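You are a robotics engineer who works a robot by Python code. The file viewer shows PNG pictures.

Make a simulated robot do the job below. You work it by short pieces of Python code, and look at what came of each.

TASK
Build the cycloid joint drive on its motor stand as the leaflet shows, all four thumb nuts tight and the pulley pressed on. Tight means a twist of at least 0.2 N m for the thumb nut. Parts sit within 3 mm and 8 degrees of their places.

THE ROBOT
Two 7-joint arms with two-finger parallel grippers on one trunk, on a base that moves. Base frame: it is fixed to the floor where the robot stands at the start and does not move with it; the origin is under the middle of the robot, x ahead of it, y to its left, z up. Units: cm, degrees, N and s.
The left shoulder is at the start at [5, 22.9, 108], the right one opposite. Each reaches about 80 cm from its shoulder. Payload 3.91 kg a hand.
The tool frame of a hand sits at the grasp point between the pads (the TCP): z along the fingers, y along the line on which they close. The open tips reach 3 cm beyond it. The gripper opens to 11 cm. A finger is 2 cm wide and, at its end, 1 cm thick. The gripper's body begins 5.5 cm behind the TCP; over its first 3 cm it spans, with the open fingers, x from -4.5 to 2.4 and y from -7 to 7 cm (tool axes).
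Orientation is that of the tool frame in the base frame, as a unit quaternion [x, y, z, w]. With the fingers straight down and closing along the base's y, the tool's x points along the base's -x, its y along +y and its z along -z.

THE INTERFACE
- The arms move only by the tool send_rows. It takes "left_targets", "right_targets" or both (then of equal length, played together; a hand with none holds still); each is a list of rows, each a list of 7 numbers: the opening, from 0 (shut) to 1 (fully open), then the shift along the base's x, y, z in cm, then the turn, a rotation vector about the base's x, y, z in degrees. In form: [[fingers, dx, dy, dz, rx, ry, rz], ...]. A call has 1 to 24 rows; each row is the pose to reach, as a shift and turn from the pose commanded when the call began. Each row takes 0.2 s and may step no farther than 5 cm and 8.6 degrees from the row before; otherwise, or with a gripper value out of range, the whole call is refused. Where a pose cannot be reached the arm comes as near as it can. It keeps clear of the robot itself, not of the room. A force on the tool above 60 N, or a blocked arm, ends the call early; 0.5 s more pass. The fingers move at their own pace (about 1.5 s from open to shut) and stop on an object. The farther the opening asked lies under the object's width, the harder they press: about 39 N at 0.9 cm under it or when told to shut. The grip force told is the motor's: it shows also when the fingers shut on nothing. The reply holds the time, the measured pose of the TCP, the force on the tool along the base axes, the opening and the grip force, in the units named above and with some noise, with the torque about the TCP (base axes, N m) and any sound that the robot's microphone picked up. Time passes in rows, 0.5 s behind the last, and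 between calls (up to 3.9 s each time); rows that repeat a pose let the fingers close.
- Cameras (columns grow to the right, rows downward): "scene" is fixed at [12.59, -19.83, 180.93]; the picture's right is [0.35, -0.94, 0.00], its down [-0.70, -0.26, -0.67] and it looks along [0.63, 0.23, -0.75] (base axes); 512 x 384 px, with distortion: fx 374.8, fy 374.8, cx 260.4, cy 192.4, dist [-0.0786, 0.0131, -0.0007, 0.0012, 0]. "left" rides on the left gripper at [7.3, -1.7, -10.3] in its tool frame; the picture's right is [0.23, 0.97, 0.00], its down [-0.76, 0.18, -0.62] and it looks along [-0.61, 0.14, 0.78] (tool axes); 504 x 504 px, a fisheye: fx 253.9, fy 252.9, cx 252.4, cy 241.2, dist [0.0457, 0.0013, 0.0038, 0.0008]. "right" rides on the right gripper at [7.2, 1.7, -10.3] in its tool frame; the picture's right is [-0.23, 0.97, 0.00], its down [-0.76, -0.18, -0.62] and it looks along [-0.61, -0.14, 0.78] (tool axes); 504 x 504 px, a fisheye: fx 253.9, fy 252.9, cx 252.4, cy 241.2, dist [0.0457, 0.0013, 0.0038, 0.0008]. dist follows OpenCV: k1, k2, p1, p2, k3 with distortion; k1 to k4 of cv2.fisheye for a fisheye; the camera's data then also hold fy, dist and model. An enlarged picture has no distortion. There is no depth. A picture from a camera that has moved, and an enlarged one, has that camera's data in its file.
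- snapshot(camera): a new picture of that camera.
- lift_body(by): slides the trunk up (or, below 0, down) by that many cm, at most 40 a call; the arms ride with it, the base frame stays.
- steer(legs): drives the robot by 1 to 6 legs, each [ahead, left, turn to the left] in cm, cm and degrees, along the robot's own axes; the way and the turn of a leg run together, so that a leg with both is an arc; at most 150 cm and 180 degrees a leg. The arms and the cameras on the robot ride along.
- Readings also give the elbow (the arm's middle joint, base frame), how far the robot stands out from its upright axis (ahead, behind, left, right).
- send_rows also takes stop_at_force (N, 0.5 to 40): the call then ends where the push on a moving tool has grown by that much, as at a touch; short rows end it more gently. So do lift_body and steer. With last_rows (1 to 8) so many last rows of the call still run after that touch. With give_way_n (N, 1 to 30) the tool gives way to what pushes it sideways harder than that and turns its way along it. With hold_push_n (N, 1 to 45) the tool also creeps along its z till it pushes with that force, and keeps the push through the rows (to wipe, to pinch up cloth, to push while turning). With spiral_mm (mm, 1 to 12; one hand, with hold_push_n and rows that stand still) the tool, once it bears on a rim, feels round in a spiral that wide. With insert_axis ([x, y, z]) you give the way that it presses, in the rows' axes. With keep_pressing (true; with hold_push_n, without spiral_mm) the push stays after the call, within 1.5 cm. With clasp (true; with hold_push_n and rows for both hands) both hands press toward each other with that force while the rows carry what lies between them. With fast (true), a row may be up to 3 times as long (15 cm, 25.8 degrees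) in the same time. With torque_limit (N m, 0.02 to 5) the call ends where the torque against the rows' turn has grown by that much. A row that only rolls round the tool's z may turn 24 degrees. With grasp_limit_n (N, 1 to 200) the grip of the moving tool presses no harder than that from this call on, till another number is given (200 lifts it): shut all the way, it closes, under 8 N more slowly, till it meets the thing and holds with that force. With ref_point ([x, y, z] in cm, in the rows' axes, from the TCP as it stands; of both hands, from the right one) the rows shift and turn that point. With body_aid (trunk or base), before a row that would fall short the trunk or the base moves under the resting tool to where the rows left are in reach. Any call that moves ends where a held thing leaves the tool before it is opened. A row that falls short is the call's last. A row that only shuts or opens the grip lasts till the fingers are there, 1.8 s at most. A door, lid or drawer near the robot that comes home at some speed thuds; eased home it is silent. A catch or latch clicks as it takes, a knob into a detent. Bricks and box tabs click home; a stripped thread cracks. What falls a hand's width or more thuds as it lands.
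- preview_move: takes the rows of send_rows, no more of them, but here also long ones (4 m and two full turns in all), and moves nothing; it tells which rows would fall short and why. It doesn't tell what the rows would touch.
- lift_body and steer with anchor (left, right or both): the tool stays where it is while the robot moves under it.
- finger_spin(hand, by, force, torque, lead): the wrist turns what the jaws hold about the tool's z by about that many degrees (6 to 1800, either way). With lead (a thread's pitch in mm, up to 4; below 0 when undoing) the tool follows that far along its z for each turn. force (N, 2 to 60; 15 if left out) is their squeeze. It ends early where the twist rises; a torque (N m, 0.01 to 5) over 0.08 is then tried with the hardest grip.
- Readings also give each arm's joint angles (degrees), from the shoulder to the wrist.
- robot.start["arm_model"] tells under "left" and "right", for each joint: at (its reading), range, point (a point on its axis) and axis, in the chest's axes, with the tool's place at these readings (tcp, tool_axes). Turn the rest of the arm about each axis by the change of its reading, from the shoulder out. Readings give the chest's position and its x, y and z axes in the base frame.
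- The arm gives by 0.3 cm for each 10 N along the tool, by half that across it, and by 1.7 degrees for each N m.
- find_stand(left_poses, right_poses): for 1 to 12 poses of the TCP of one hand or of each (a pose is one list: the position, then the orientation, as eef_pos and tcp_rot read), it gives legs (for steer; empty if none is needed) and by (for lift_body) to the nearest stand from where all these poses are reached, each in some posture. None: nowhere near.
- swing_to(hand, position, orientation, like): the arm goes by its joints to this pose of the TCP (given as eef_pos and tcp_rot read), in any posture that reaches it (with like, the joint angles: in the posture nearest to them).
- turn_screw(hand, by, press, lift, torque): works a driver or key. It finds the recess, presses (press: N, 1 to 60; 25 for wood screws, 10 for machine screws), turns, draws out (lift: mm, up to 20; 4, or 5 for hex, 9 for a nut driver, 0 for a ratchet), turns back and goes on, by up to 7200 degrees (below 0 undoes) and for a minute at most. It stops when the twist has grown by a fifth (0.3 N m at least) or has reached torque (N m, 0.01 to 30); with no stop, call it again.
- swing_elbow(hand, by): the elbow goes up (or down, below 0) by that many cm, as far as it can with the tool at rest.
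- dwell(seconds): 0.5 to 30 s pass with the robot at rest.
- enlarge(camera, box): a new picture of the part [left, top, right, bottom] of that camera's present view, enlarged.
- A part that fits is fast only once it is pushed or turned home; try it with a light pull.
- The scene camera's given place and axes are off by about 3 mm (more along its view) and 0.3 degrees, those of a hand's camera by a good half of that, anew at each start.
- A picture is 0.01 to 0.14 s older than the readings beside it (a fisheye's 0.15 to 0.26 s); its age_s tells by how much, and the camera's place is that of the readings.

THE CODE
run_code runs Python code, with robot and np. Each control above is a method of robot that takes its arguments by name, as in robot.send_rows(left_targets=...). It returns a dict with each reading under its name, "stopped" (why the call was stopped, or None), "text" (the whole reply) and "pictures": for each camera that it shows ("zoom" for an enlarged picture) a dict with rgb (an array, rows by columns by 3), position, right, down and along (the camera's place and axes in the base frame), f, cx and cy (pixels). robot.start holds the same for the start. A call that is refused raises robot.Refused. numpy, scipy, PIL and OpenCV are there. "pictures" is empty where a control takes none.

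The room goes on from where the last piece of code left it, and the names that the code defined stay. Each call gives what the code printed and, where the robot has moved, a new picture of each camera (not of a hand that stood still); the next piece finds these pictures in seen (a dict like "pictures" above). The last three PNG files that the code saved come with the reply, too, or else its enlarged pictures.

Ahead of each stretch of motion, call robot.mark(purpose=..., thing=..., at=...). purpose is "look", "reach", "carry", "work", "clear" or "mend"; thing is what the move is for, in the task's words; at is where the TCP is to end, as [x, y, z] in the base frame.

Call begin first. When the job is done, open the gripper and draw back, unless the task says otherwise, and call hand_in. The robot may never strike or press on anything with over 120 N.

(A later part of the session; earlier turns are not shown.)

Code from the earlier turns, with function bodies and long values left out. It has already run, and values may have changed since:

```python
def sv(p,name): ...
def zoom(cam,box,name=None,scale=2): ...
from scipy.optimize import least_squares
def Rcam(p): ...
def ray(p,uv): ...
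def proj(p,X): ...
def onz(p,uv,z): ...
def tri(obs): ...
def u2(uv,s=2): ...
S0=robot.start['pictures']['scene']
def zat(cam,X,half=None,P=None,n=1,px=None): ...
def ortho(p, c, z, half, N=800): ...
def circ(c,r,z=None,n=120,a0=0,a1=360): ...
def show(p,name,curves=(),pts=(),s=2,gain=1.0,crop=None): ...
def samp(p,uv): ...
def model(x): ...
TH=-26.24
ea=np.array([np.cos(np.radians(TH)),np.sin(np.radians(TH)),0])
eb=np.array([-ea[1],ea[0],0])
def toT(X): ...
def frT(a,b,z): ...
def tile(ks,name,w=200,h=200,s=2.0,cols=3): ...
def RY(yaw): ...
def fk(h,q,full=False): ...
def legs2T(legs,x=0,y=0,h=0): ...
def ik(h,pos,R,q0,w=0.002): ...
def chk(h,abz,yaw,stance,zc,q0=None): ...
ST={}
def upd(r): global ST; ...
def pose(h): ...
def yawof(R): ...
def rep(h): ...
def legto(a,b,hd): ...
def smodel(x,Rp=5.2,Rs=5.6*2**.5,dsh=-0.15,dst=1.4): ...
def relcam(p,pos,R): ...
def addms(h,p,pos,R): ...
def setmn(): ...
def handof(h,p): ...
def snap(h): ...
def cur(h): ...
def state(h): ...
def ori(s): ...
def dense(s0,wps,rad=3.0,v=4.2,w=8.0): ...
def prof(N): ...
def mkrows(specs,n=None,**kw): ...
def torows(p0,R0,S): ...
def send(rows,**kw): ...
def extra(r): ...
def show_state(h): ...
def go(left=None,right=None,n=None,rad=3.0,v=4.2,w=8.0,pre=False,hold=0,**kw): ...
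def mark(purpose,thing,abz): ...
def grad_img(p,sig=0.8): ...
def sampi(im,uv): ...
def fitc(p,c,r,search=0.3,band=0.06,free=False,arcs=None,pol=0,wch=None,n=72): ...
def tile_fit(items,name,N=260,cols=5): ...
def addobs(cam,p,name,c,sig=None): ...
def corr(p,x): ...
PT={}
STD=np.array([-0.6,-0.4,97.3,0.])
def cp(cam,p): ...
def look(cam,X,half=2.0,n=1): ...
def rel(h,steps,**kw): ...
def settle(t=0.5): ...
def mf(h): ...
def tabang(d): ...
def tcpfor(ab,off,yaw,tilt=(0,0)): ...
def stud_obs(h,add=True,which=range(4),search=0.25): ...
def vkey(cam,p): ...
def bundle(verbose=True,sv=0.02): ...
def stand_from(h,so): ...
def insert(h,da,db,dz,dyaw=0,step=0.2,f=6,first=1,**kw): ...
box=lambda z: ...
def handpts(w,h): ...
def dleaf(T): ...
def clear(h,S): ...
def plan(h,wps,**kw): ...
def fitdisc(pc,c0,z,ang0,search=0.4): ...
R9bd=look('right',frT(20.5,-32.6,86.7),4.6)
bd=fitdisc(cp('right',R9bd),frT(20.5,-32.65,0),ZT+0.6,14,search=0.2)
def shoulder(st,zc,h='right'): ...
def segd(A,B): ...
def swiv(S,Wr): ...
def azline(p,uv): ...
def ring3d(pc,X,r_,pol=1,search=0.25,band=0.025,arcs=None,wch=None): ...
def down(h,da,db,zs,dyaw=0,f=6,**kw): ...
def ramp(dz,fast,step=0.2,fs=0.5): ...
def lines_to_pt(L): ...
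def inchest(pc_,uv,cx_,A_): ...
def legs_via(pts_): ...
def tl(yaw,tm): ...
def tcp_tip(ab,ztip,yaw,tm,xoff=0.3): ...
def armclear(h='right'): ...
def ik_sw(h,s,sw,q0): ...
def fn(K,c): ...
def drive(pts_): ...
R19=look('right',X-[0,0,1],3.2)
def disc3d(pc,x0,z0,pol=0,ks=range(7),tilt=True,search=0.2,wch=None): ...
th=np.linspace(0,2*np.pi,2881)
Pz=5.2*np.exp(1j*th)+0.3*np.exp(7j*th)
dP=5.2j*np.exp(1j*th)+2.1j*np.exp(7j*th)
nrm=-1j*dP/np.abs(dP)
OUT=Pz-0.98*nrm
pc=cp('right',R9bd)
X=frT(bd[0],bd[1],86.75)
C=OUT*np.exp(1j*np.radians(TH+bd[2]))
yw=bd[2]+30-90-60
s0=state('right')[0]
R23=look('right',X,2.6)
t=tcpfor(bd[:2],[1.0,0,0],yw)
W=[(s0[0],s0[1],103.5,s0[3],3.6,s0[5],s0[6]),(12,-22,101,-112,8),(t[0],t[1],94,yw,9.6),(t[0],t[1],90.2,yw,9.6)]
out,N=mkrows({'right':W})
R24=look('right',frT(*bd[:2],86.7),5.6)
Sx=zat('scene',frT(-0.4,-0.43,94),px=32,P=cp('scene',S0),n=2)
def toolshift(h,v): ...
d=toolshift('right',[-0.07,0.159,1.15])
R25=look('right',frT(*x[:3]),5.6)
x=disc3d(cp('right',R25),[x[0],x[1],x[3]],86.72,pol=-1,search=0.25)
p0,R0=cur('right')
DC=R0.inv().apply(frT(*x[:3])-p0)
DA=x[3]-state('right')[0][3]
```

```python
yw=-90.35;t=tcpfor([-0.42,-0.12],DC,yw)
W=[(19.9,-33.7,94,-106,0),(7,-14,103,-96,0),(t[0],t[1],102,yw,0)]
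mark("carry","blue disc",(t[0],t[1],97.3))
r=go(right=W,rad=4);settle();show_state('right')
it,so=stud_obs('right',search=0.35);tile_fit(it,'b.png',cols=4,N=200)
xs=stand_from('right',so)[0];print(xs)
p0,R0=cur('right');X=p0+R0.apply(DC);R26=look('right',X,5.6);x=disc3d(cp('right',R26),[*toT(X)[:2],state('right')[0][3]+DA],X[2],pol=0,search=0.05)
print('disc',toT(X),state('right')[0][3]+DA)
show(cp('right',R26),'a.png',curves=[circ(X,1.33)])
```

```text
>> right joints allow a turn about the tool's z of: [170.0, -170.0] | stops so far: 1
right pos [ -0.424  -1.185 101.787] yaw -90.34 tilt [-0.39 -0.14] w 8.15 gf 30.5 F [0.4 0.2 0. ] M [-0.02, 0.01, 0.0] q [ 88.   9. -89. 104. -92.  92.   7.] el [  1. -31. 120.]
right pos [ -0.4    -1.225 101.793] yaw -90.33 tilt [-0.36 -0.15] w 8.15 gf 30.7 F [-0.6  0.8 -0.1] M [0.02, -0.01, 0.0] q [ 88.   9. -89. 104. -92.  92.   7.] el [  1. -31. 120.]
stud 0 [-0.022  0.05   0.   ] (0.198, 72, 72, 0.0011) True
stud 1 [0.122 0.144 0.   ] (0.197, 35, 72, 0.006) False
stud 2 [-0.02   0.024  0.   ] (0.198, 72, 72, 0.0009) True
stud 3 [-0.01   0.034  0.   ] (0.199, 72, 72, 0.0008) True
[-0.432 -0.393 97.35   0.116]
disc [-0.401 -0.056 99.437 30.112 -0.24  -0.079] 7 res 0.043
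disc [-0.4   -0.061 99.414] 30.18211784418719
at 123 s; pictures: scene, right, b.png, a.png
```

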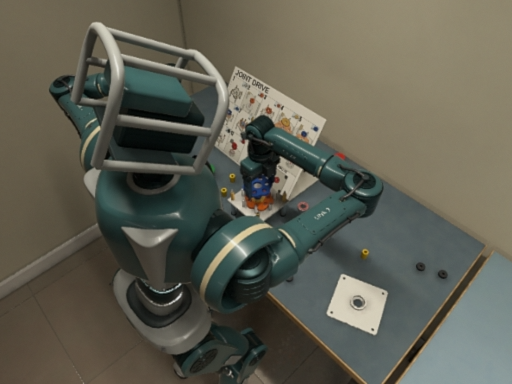

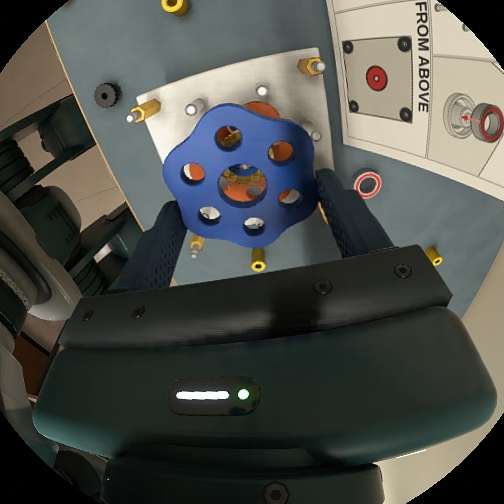

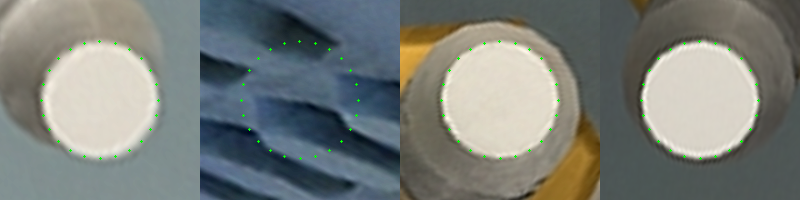

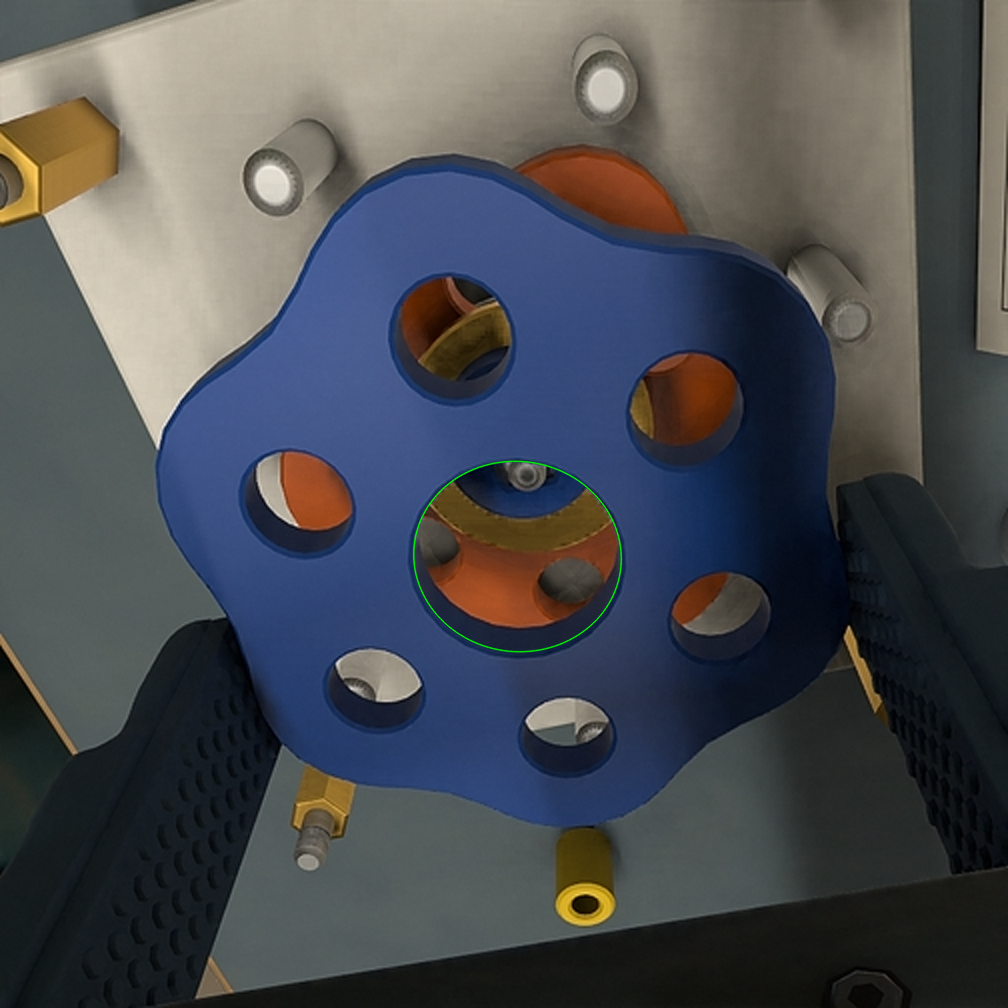

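```python
r=down('right',-0.03,-0.04,ramp(3.45,2.5,step=0.32));settle();show_state('right')
it,so=stud_obs('right',search=0.25,which=(0,2,3))
xs=stand_from('right',so)[0];print(xs)
p0,R0=cur('right');X=p0+R0.apply(DC);print('disc at',toT(X));R27=look('right',X,2.4);pc=cp('right',R27)
show(pc,'a.png',curves=[circ(X,1.33),circ(frT(xs[0],xs[1]+0.3,xs[2]-2.33),1.22),circ(frT(xs[0],xs[1],xs[2]-1.56),0.2)],gain=1.4)
```

```text
dt 2.0 stops so far: 1
right pos [-0.187 -1.346 98.41 ] yaw -90.32 tilt [-0.33 -0.11] w 8.15 gf 30.5 F [-0.2  0.4 -1. ] M [0.01, 0.01, 0.02] q [ 85.  10. -92. 104. -96.  89.   6.] el [  1. -31. 118.]
right pos [-0.207 -1.332 98.41 ] yaw -90.30 tilt [-0.33 -0.09] w 8.15 gf 30.7 F [-1.3  0.3 -1.2] M [-0.02, -0.01, -0.01] q [ 85.  10. -92. 104. -96.  89.   6.] el [  1. -31. 118.]
stud 0 [0.082 0.283 0.   ] (0.199, 39, 72, 0.0052) False
stud 2 [-0.012  0.06   0.   ] (0.199, 72, 72, 0.0008) True
stud 3 [-0.043  0.061  0.   ] (0.2, 72, 72, 0.0008) True
[-0.432 -0.36  97.396  0.17 ]
disc at [-0.21  -0.167 96.033]
at 126 s; pictures: scene, right, a.png
```

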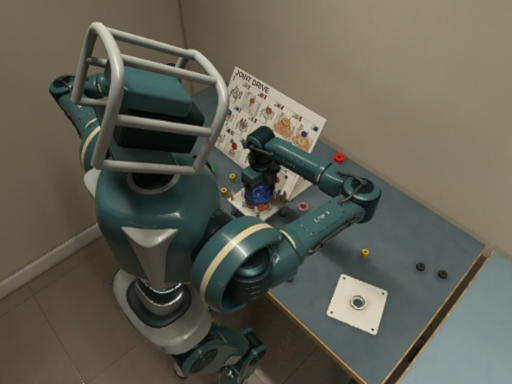

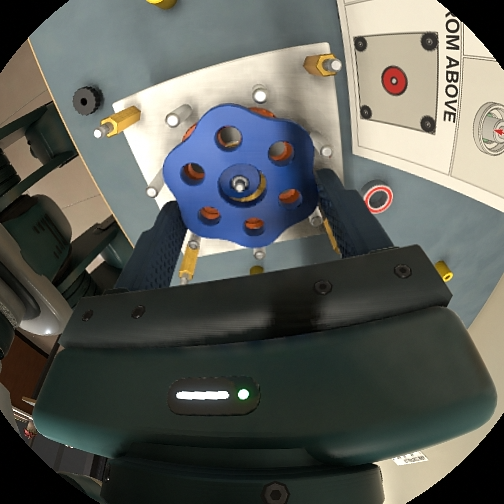

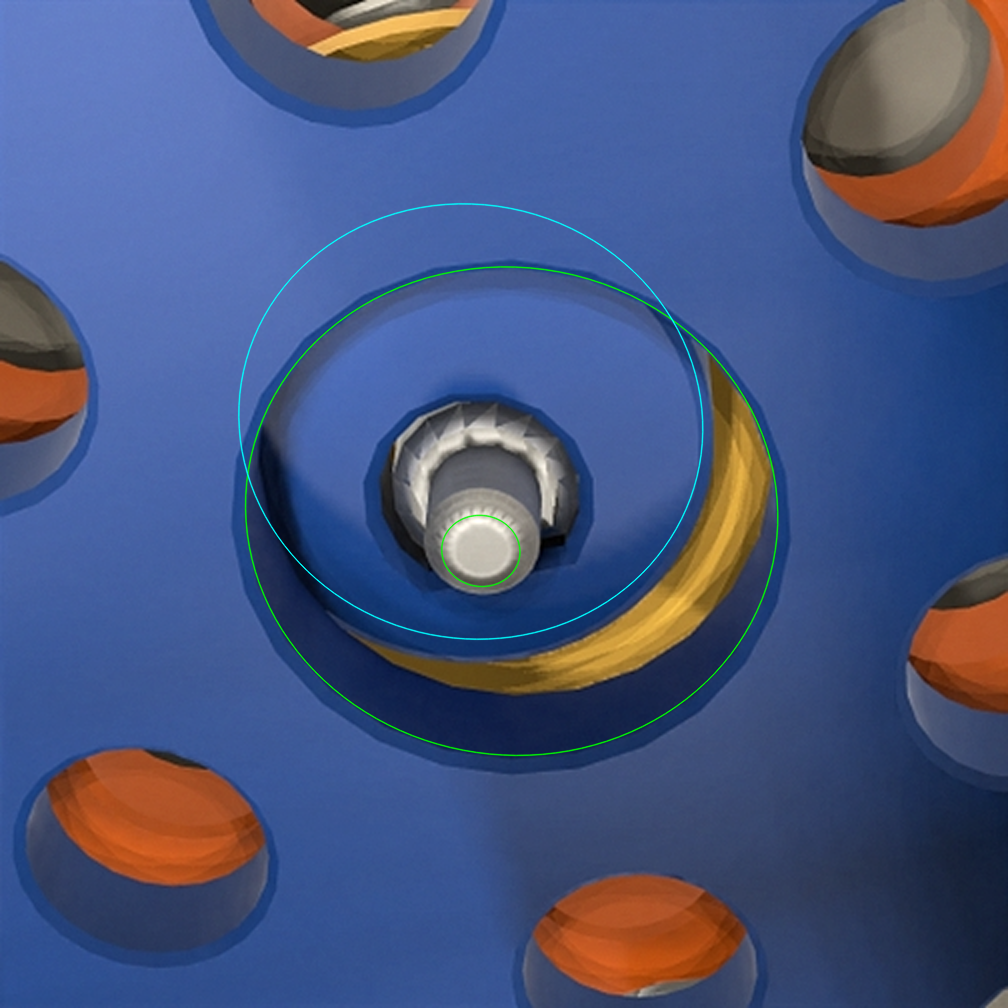

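```python
pc19=cp('right',R19);cd=TH+180-128.7
c,inf=ring3d(pc19,frT(-0.44,-0.33,94.3),2.02,search=0.25,band=0.03,pol=0,arcs=[(cd-100,cd-30),(cd+30,cd+100)]);print('washer by radius',toT(c),inf)
for z in(94.1,94.2,94.3,94.4,94.5): print(z,toT(onz(pc19,proj(pc19,c),z)))
hc=fitc(pc,frT(xs[0],xs[1],95.2),0.6,search=0.12,band=0.02,free=True,pol=0,arcs=[(TH-20,TH+200)]);print('cam hole',toT(hc),fitc.info)
for z in(95.0,95.1,95.2,95.3): print(z,toT(onz(pc,proj(pc,hc),z)))
oc=fitc(pc,hc+0.3*eb,1.22,search=0.06,band=0.02,free=False,pol=0,arcs=[(TH-120,TH+20)]);print('cam outer',toT(oc),fitc.info)
show(pc,'a.png',curves=[circ(hc,0.6),circ(oc,1.22)],gain=1.4);show(pc19,'b.png',curves=[circ(c,2.02)])
```

```text
washer by radius [-0.371 -0.202 94.492] (2.045, 23, 28, 0.0011)
94.1 [-0.558 -0.365 94.1  ]
94.2 [-0.51  -0.324 94.2  ]
94.3 [-0.463 -0.282 94.3  ]
94.4 [-0.415 -0.241 94.4  ]
94.5 [-0.367 -0.199 94.5  ]
cam hole [-0.472 -0.388 95.2  ] (0.609, 44, 44, 0.0025)
95.0 [-0.505 -0.48  95.   ]
95.1 [-0.489 -0.434 95.1  ]
95.2 [-0.472 -0.388 95.2  ]
95.3 [-0.456 -0.341 95.3  ]
cam outer [-0.397 -0.112 95.2  ] (1.22, 20, 28, 0.0053)
at 126 s; pictures: a.png, b.png
```

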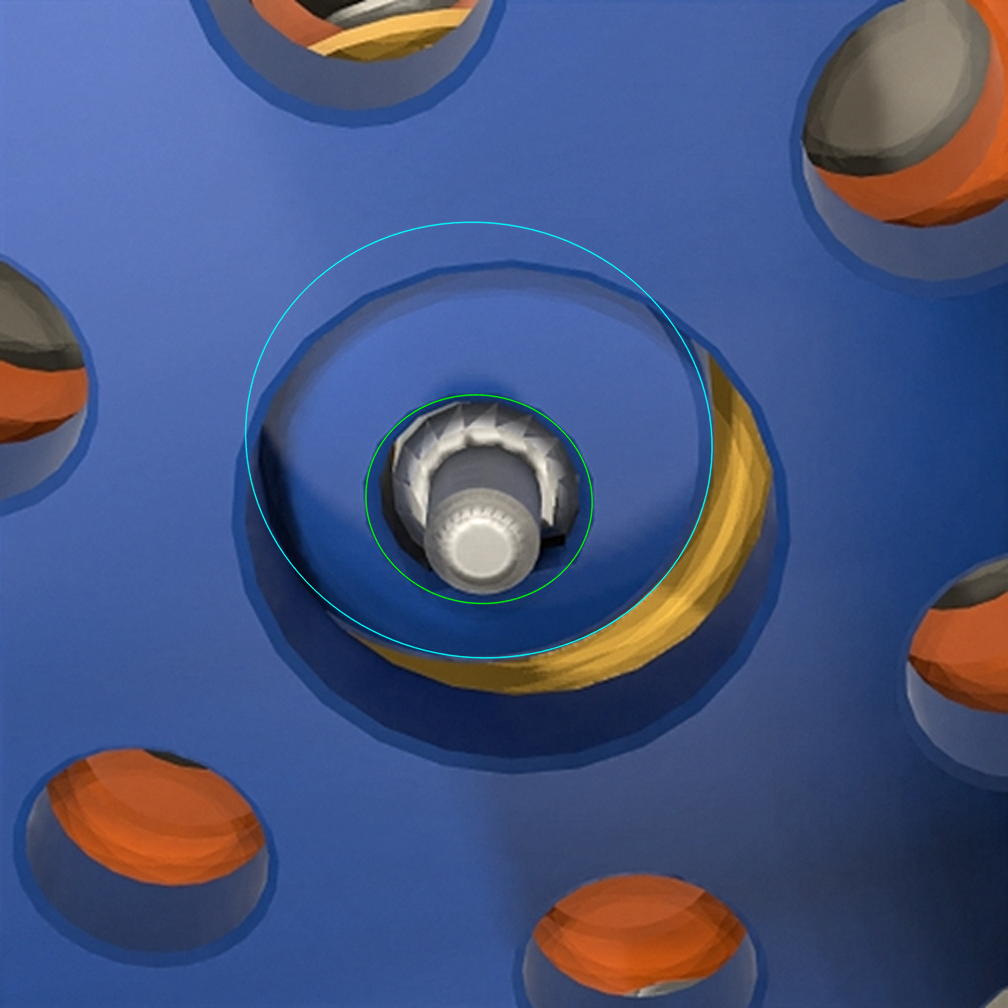

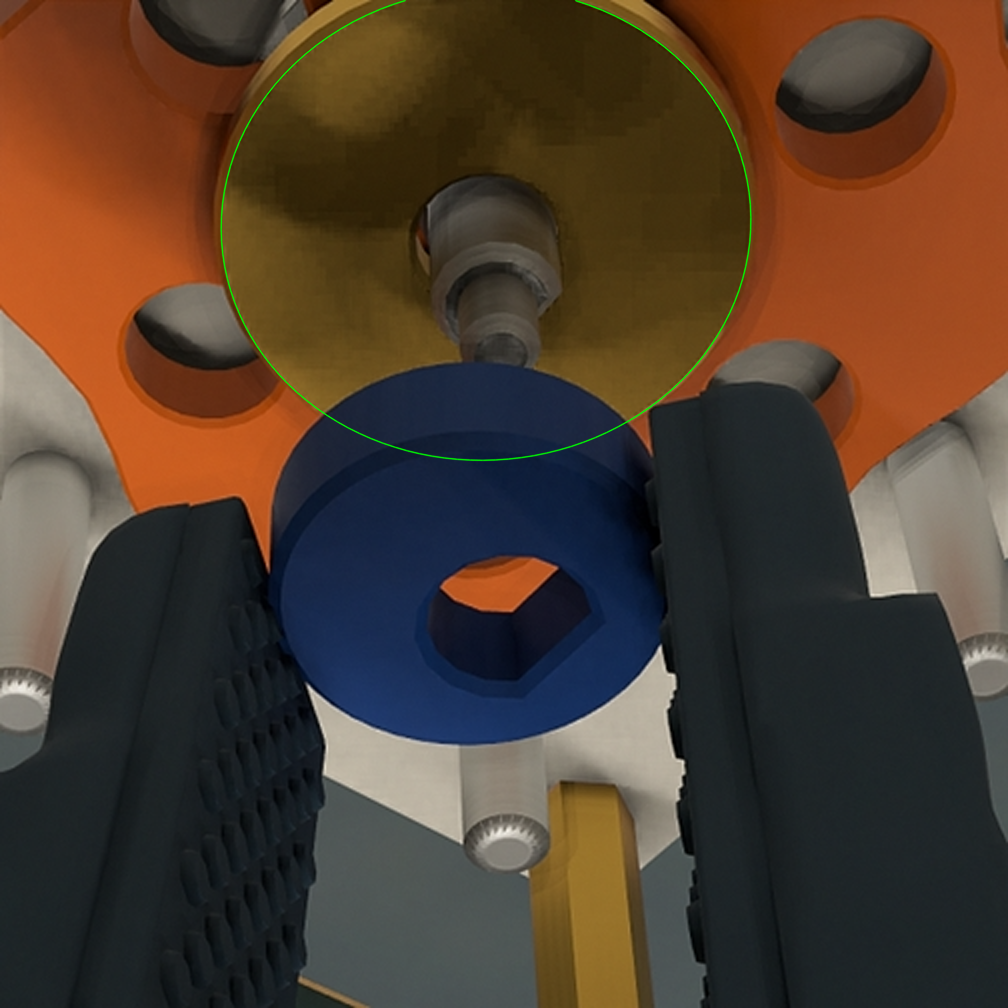

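```python
r=down('right',-0.22,0.08,[0.03,0.0],f=4);settle();show_state('right')
it,so=stud_obs('right',search=0.25,which=(2,3))
xs=stand_from('right',so)[0];print(xs)
p0,R0=cur('right');X=p0+R0.apply(DC);print('disc at',toT(X),'need',xs[0]-0.008-toT(X)[0],xs[1]+0.28-toT(X)[1]);R28=look('right',X,2.4);pc=cp('right',R28)
show(pc,'a.png',curves=[circ(X,1.33),circ(frT(xs[0],xs[1]+0.3,xs[2]-2.18),1.22)],gain=1.4)
```

```text
dt 0.6 stops so far: 1
right pos [-0.502 -1.302 98.362] yaw -90.32 tilt [-0.34 -0.11] w 8.15 gf 31.0 F [ 0.3  0.  -1.2] M [-0.01, 0.0, 0.02] q [ 85.   9. -92. 104. -96.  89.   6.] el [  1. -31. 118.]
right pos [-0.494 -1.305 98.362] yaw -90.33 tilt [-0.34 -0.08] w 8.15 gf 30.7 F [0.1 0.2 0. ] M [0.01, 0.02, 0.0] q [ 85.   9. -92. 104. -96.  89.   6.] el [  1. -31. 118.]
stud 2 [-0.083  0.014  0.   ] (0.198, 72, 72, 0.0009) True
stud 3 [-0.074  0.026  0.   ] (0.199, 72, 72, 0.0007) True
[-0.495 -0.403 97.357  0.118]
disc at [-0.497 -0.141 95.984] need -0.006669819188772685 0.018053430733753456
at 127 s; pictures: scene, a.png
```

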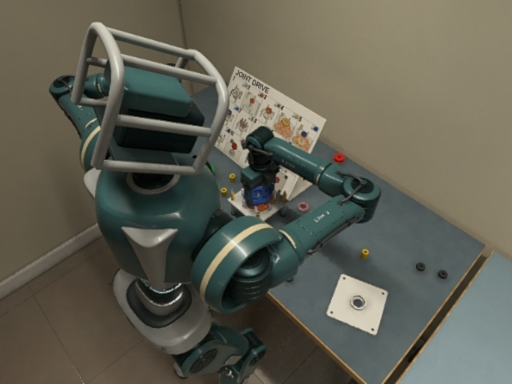

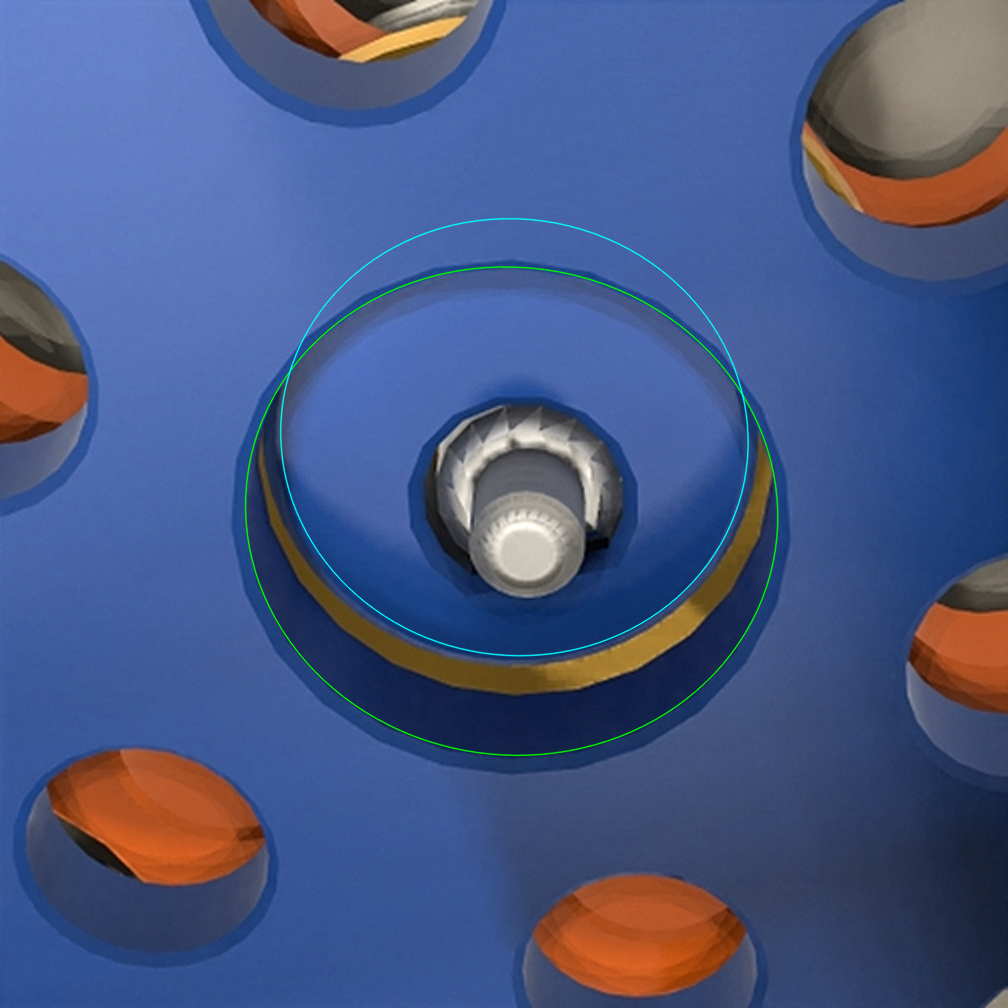

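```python
r=insert('right',0,0.01,-1.05,step=0.15,f=6)
p0,R0=cur('right');X=p0+R0.apply(DC);print('disc at',toT(X));R29=look('right',X,4);show(cp('right',R29),'a.png',gain=1.3)
```

```text
dt 1.9 stops so far: 1
right pos [-0.553 -1.367 97.487] yaw -90.27 tilt [-0.22 -0.11] w 8.15 gf 30.9 F [-0.2 -0.9  2.4] M [-0.01, 0.0, 0.0] q [ 84.   9. -93. 104. -97.  88.   6.] el [  1. -31. 118.]
disc at [-0.556 -0.198 95.111]
at 129 s; pictures: scene, right, a.png
```

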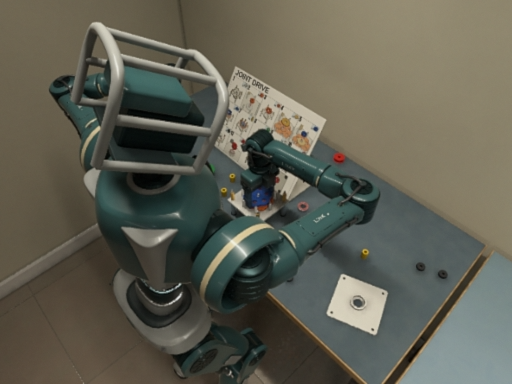

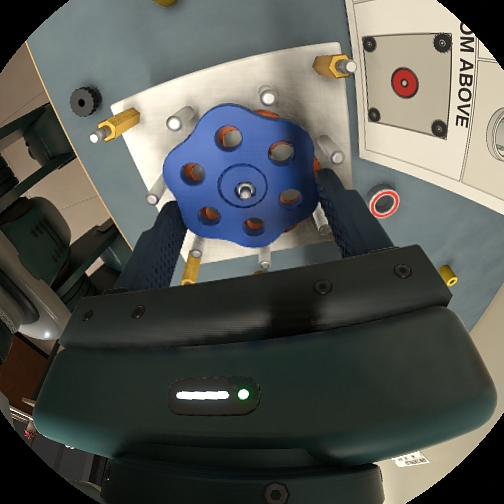

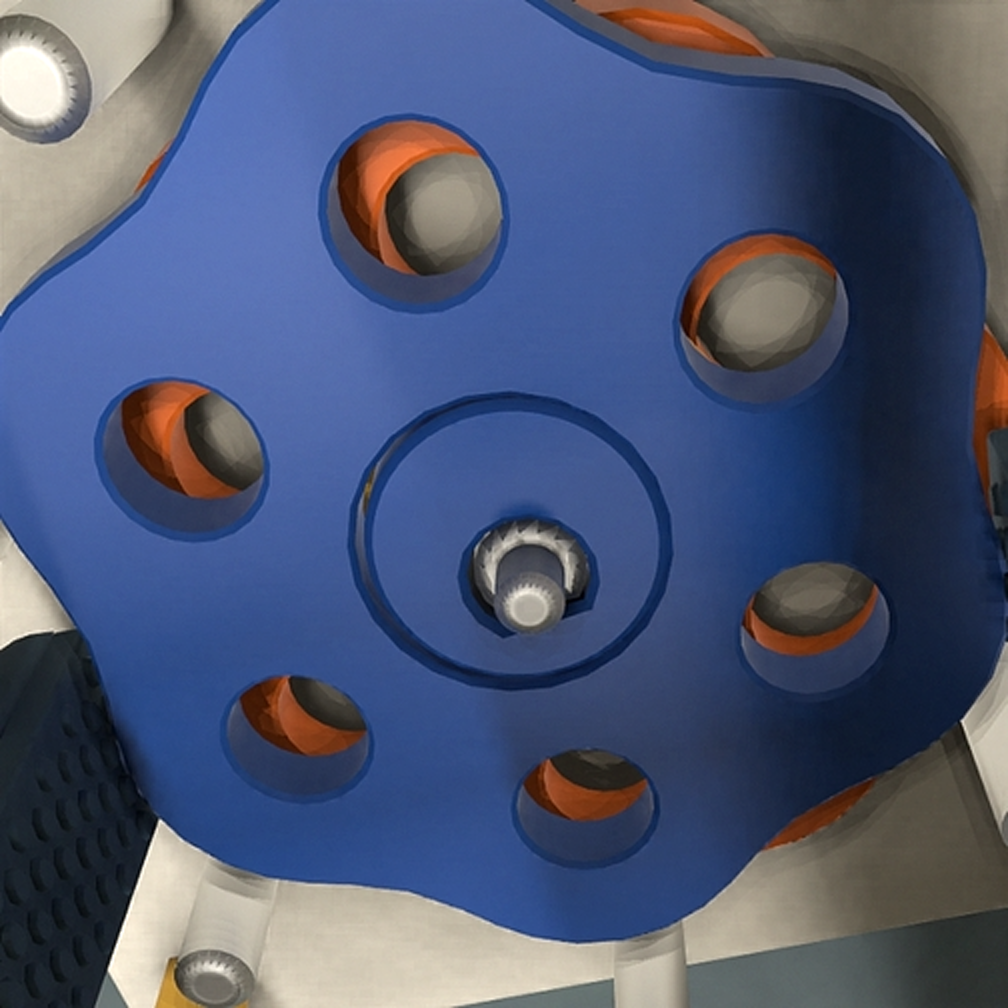

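```python
def stud_obs(h,add=False,which=range(4),search=0.3,verbose=False):
    P=snap(h);S=smodel(STD,dst=0)[8:];it=[];out={}
    for i in which:
        uv=proj(cp(h,P),S[i])
        if not(6<uv[0]<498 and 6<uv[1]<290) or np.hypot(uv[0]-252,uv[1]-241)>262: continue
        p=zat(h,S[i],px=42,P=cp(h,P));pc=cp(h,p)
        for pol in(1,-1,0):
            c=fitc(pc,S[i],0.2,search=search,band=0.025,free=True,pol=pol);inf=fitc.info
            ok=inf[3] is not None and inf[1]>56 and inf[3]<0.004 and abs(inf[0]-0.199)<0.008
            if ok: break
        if verbose: print('stud',i,toT(c)-toT(S[i]),inf,ok)
        it.append((pc,c,0.2))
        if ok: out[i]=(p,proj(pc,c))
    return it,out
def standfit(h,**kw):
    it,so=stud_obs(h,**kw)
    if not so: print('no studs');return None
    s=least_squares(lambda x:np.r_[np.concatenate([proj(cp(h,p),smodel(x,dst=0)[8+i])-uv for i,(p,uv) in so.items()]),(x[2]-STD[2])/0.15*0.3,(x[3]-STD[3])/0.4*0.3],STD)
    print('stand',s.x,'studs',list(so),'res %.2f'%s.fun.std());return s.x
def pinab(xs,k):
    A=np.radians(xs[3]-90+k*360/7);return np.array([xs[0]+5.2*np.cos(A),xs[1]+5.2*np.sin(A)])
ZG=90.75  # TCP height for a roller grasp: tips 1.05 below its top
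def leave(h,openw,zup=103.0):
    s0=state(h)[0];return (s0[0],s0[1],zup,s0[3],openw,s0[5],s0[6])
def grab_roller(h,nm,yaw,pre):
    ab=toT(PT[nm]);W=pre+[(ab[0],ab[1],95.5,yaw,3.3),(ab[0],ab[1],ZG,yaw,3.3)]
    out,N=mkrows({h:W});m=clear(h,out[h][2]);print('clear leaflet %.1f'%m[:,0].min(),'stand',np.round(m[:,1],1))
    r=go(**{h:W},pre=True)
    if 'every row' not in r['text'] or m[:,0].min()<1.5: return False
    mark("reach","roller",W[-1]);r=go(**{h:W},hold=1)
    return not r['stopped']
def roller_in_tool(h,zexp=None,name='a.png'):
    p0,R0=cur(h);X=p0+R0.apply([0,0,2.1]) if zexp is None else np.r_[p0[:2],zexp]
    p=look(h,X,1.8);pc=cp(h,p)
    c=fitc(pc,X,0.42,search=0.6,band=0.025,free=True,pol=-1);inf=fitc.info
    c3=pc['position']+(c-pc['position'])*0.42/inf[0]
    print('roller in tool',R0.inv().apply(c-p0),'by radius',R0.inv().apply(c3-p0),inf)
    if name: show(pc,name,curves=[circ(c,0.42),circ(c-[0,0,2.55],0.9)],gain=1.1)
    return R0.inv().apply(c-p0),R0.inv().apply(c3-p0),inf
s0=state('right')[0]
mark("clear","blue disc",(s0[0],s0[1],102))
r=rel('right',[(9.0,0,0,0)])
ok=grab_roller('right','r4',-90,[leave('right',9.0),(-2.9,-15,101.5,-90,4.5)])
settle();v,v3,inf=roller_in_tool('right',88.66)
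Sx=zat('scene',frT(-0.4,-0.43,94),px=32,P=cp('scene',S0),n=1);show(Sx,'b.png',gain=1.2)
```

```text
dt 0.6 stops so far: 1
right pos [-0.611 -1.282 97.368] yaw -90.35 tilt [-0.32 -0.11] w 8.99 gf 0.1 F [ 0.2  0.1 -0.4] M [0.01, 0.0, 0.03] q [ 84.   9. -93. 104. -97.  88.   6.] el [  1. -31. 118.]
clear leaflet 8.7 stand [0.  0.3 2.3 1.9 3.2 6.4 8.  5.9 3.7 2.5]
N 10 every row is in reach
>> right joints allow a turn about the tool's z of: [180.0, -170.0] | stops so far: 1
right pos [ -2.808 -16.857  90.835] yaw -89.80 tilt [0.39 0.06] w 3.3 gf 0.0 F [ 0.9 -0.2  0.1] M [-0.01, 0.02, -0.01] q [  76.   40.  -99.  125. -109.   82.   -2.] el [ -5. -47. 115.]
roller in tool [ 0.22  -0.053  2.166] by radius [ 0.285 -0.034  2.048] (0.424, 72, 72, 0.0009)
at 132 s; pictures: scene, right, a.png, b.png
```

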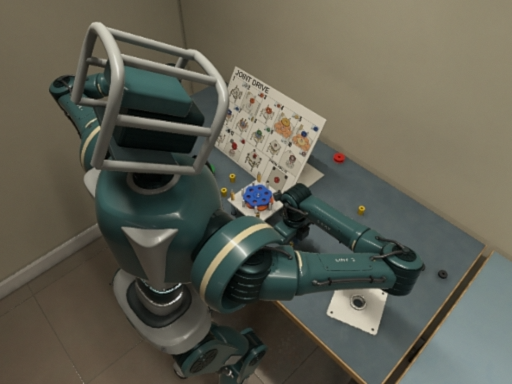

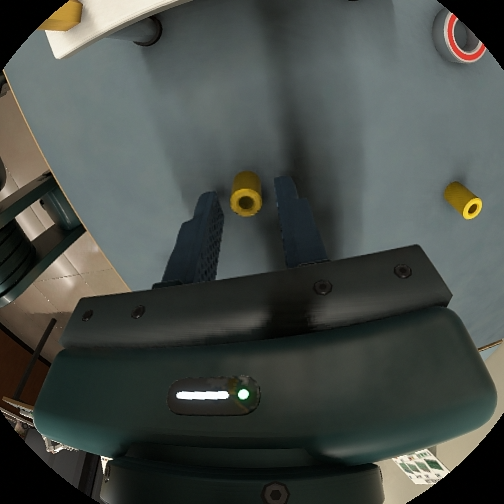

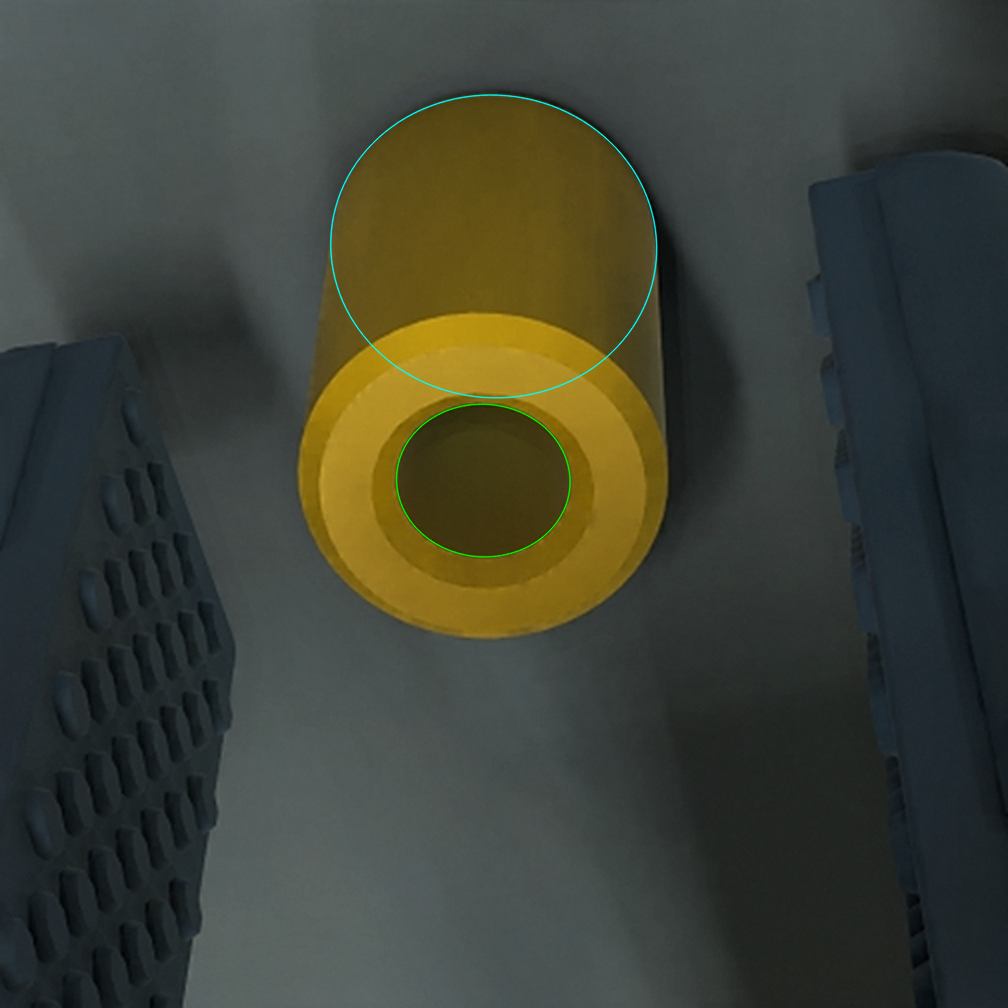

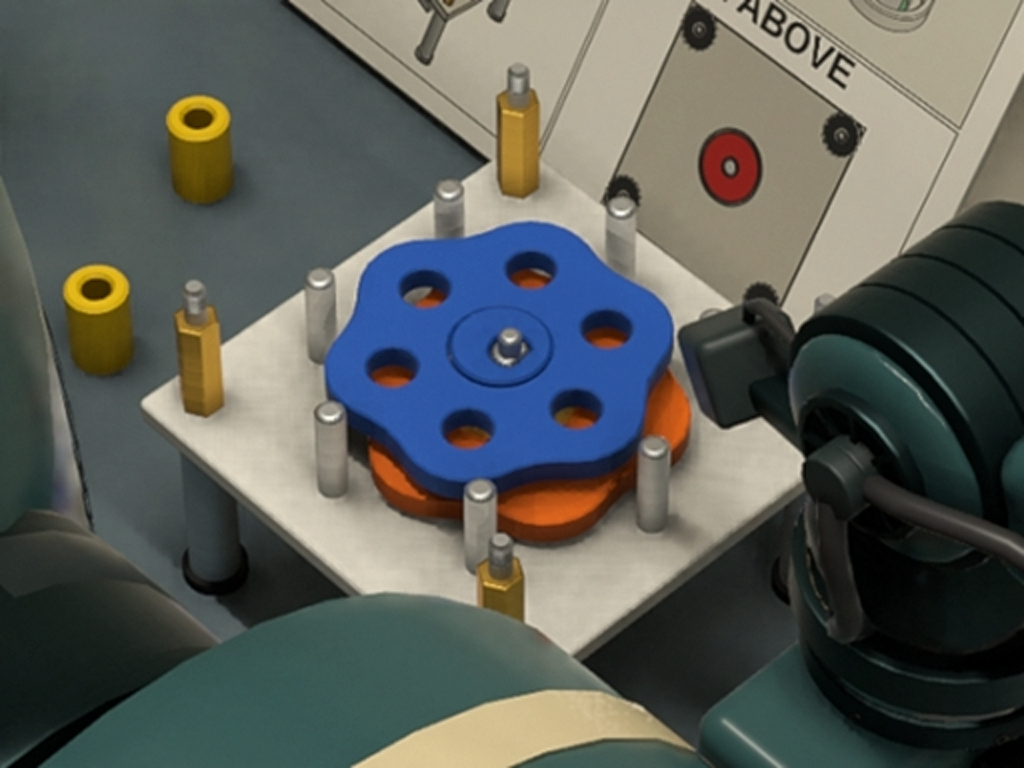

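```python
RH={}
def carry_roller(h,k,yaw,via,v):
    r=rel(h,[(0,0,0,0)],grasp_limit_n=20)
    if not 1.45<ST[h+'_width']<1.9: print('bad grip');return False
    off=np.array([v[0],0,v[2]]);t=tcpfor(pinab(STD,k),off,yaw);s0=state(h)[0]
    zh=95.98+0.75+2.67+off[2]
    W=[(s0[0],s0[1],97,s0[3],0)]+via+[(t[0],t[1],zh+1.8,yaw,0),(t[0],t[1],zh,yaw,0)]
    out,N=mkrows({h:W});S=out[h][2];m=clear(h,S)
    q=np.abs(S[:,:2]-STD[:2]).max(1);print('leaflet %.1f'%m[:,0].min(),'roller bottom over stand',np.round(S[q<7.9,2]-off[2]-2.67,1))
    r=go(**{h:W},pre=True)
    if 'every row' not in r['text'] or m[:,0].min()<1.5: return False
    mark("carry","roller",(t[0],t[1],98.4));r=go(**{h:W});settle();RH[h]=off
    return not r['stopped']
def aim_roller(h,k):
    xs=standfit(h);p0,R0=cur(h)
    v,v3,inf=roller_in_tool(h,(p0+R0.apply(RH[h]))[2],name=None)
    X=p0+R0.apply(v);B=toT(p0+R0.apply(v+[0,0,2.67]));pin=pinab(xs,k);d=pin-B[:2];gap=B[2]-(xs[2]-1.4)
    print('offset',d,'gap %.2f'%gap)
    p=look(h,X-[0,0,2.5],2.8);pc=cp(h,p)
    show(pc,'a.png',curves=[circ(X,0.42),circ(frT(*B)+[0,0,0.12],0.9),circ(frT(*pin,xs[2]-1.52),0.4),circ(frT(*pin,xs[2]-4.3),0.4)],gain=1.1)
    return d,gap,xs,toT(p0)[2]
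ok=carry_roller('right',0,-90,[(-2.0,-12,102,-90,0)],v3)
if ok: d,gap,xs,zt=aim_roller('right',0)
```

```text
dt 1.3 stops so far: 1
right pos [ -2.821 -16.869  90.835] yaw -89.83 tilt [0.39 0.08] w 1.72 gf 19.0 F [0.2 0.2 0.5] M [0.0, 0.0, 0.02] q [  76.   40.  -99.  125. -109.   82.   -2.] el [ -5. -47. 115.]
leaflet 13.5 roller bottom over stand [98.1 96.7]
N 7 every row is in reach
>> right joints allow a turn about the tool's z of: [170.0, -170.0] | stops so far: 1
right pos [ -0.446  -5.904 101.221] yaw -90.22 tilt [-0.33 -0.07] w 1.72 gf 18.7 F [0.5 0.  0.8] M [0.03, 0.03, -0.01] q [ 88.  18. -89. 112. -92.  91.   5.] el [  0. -36. 120.]
stand [-0.545 -0.375 97.366  0.177] studs [0] res 0.00
roller in tool [0.291 0.025 2.048] by radius [0.323 0.034 1.99 ] (0.422, 66, 72, 0.0013)
offset [-0.109  0.067] gap 0.55
at 136 s; pictures: scene, right, a.png
```

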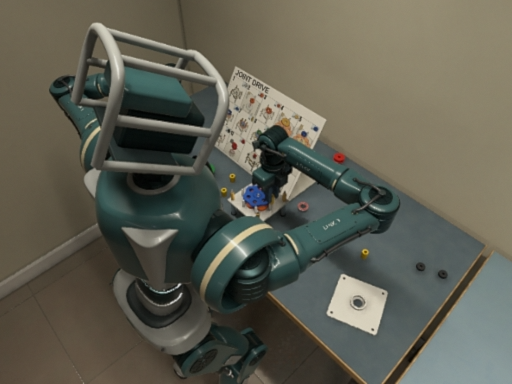

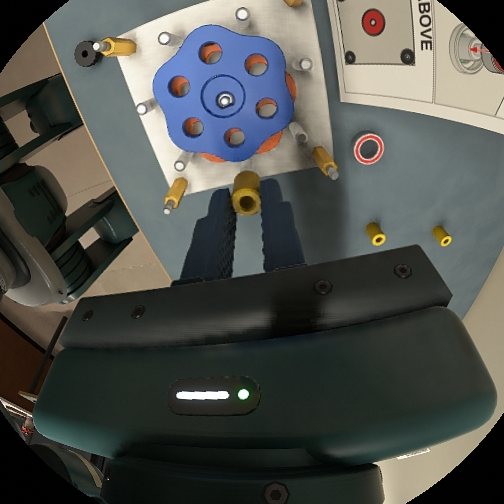

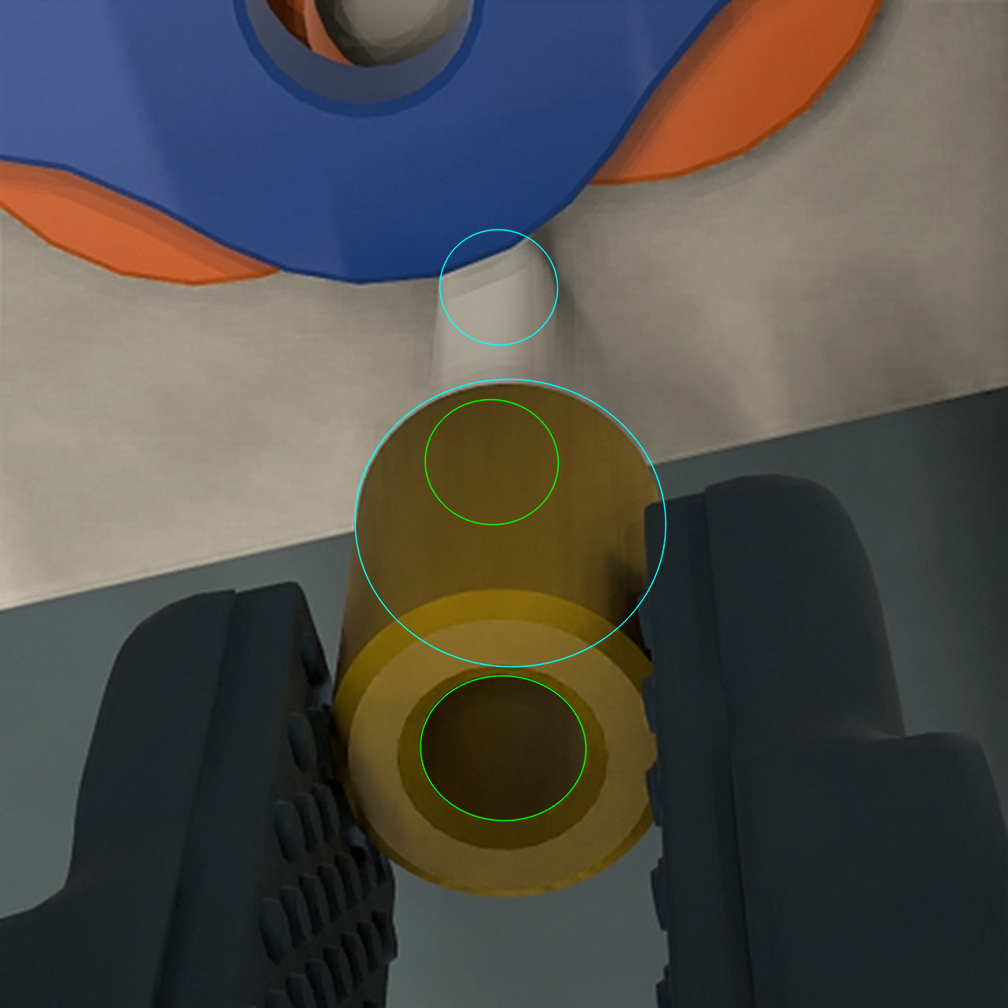

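```python
it,so=stud_obs('right',verbose=True);tile_fit(it,'b.png',cols=4,N=200)
p=look('right',frT(-0.43,-0.1,95.1),4.5);x=disc3d(cp('right',p),[-0.5,-0.1,30.1],95.1,pol=0,ks=range(6),tilt=False)
```

```text
stud 0 [-0.136  0.047  0.   ] (0.198, 72, 72, 0.0006) True
stud 1 [-0.166  0.021  0.   ] (0.199, 47, 72, 0.0031) False
stud 3 [-0.116  0.013  0.   ] (0.204, 72, 72, 0.0048) False
disc [-0.661 -0.146 95.082 30.09   0.     0.   ] 6 res 0.038
at 136 s; pictures: b.png
```

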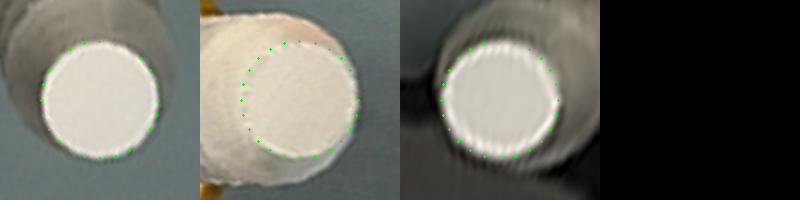

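```python
def stud_obs(h,add=False,which=range(4),search=0.3,verbose=False):
    P=snap(h);S=smodel(STD,dst=0)[8:];it=[];out={}
    for i in which:
        uv=proj(cp(h,P),S[i])
        if not(6<uv[0]<498 and 6<uv[1]<290) or np.hypot(uv[0]-252,uv[1]-241)>262: continue
        p=zat(h,S[i],px=42,P=cp(h,P));pc=cp(h,p)
        for pol in(1,-1,0):
            c=fitc(pc,S[i],0.2,search=search,band=0.025,free=True,pol=pol);inf=fitc.info
            ok=inf[3] is not None and ((inf[1]>60 and inf[3]<0.0055) or (inf[1]>44 and inf[3]<0.0035)) and abs(inf[0]-0.2)<0.007
            if ok: break
        if verbose: print('stud',i,toT(c)-toT(S[i]),inf,ok)
        it.append((pc,c,0.2))
        if ok: out[i]=(p,proj(pc,c))
    return it,out
BLUE=OUT*np.exp(1j*np.radians(30.1))+complex(-0.43,-0.12)
def finger_gap(h,d,w=(1.7,2.6)):
    p0,R0=cur(h);P=[]
    for s_ in(-1,1):
        for x_ in np.linspace(-1,1,9):
            for y_ in np.linspace(w[0]/2,w[1]/2+1.05,9): P.append(toT(p0+R0.apply([x_,s_*y_,3]))[:2]+d)
    P=np.array(P);Zc=P[:,0]+1j*P[:,1]-complex(-0.43,-0.12);B=BLUE-complex(-0.43,-0.12);o=np.argsort(np.angle(B))
    return (np.abs(Zc)-np.interp(np.angle(Zc),np.angle(B)[o],np.abs(B)[o])).min()
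def put_roller(h,d,gap,xs,zt):
    full=gap+2.9;fg=finger_gap(h,d);lim=zt-3-(xs[2]-2.2)-0.15
    dz=full-0.05 if fg>0.2 else min(full,lim);print('finger-disc gap %.2f'%fg,'descend %.2f of %.2f'%(dz,full))
    zs=[-0.1]+[-0.1+z for z in ramp(dz-0.1,0,step=0.27)]
    r=down(h,d[0],d[1],zs,f=7)
    z1=state(h)[0][2];print('went %.2f'%(zt-z1))
    return r,zt-z1,dz
r,went,dz=put_roller('right',np.array([-0.12,0.05]),gap,xs,zt)
p0,R0=cur('right');show(cp('right',look('right',p0+R0.apply([0,0,3]),3)),'a.png')
```

```text
finger-disc gap 0.37 descend 3.40 of 3.45
dt 3.1 stops so far: 1
right pos [-0.475 -5.724 97.964] yaw -90.10 tilt [-0.38 -0.17] w 1.72 gf 18.7 F [ 2.5 -1.1  2. ] M [-0.07, -0.01, 0.0] q [ 85.  18. -92. 111. -96.  89.   5.] el [  0. -36. 118.]
went 3.28
at 139 s; pictures: scene, right, a.png
```

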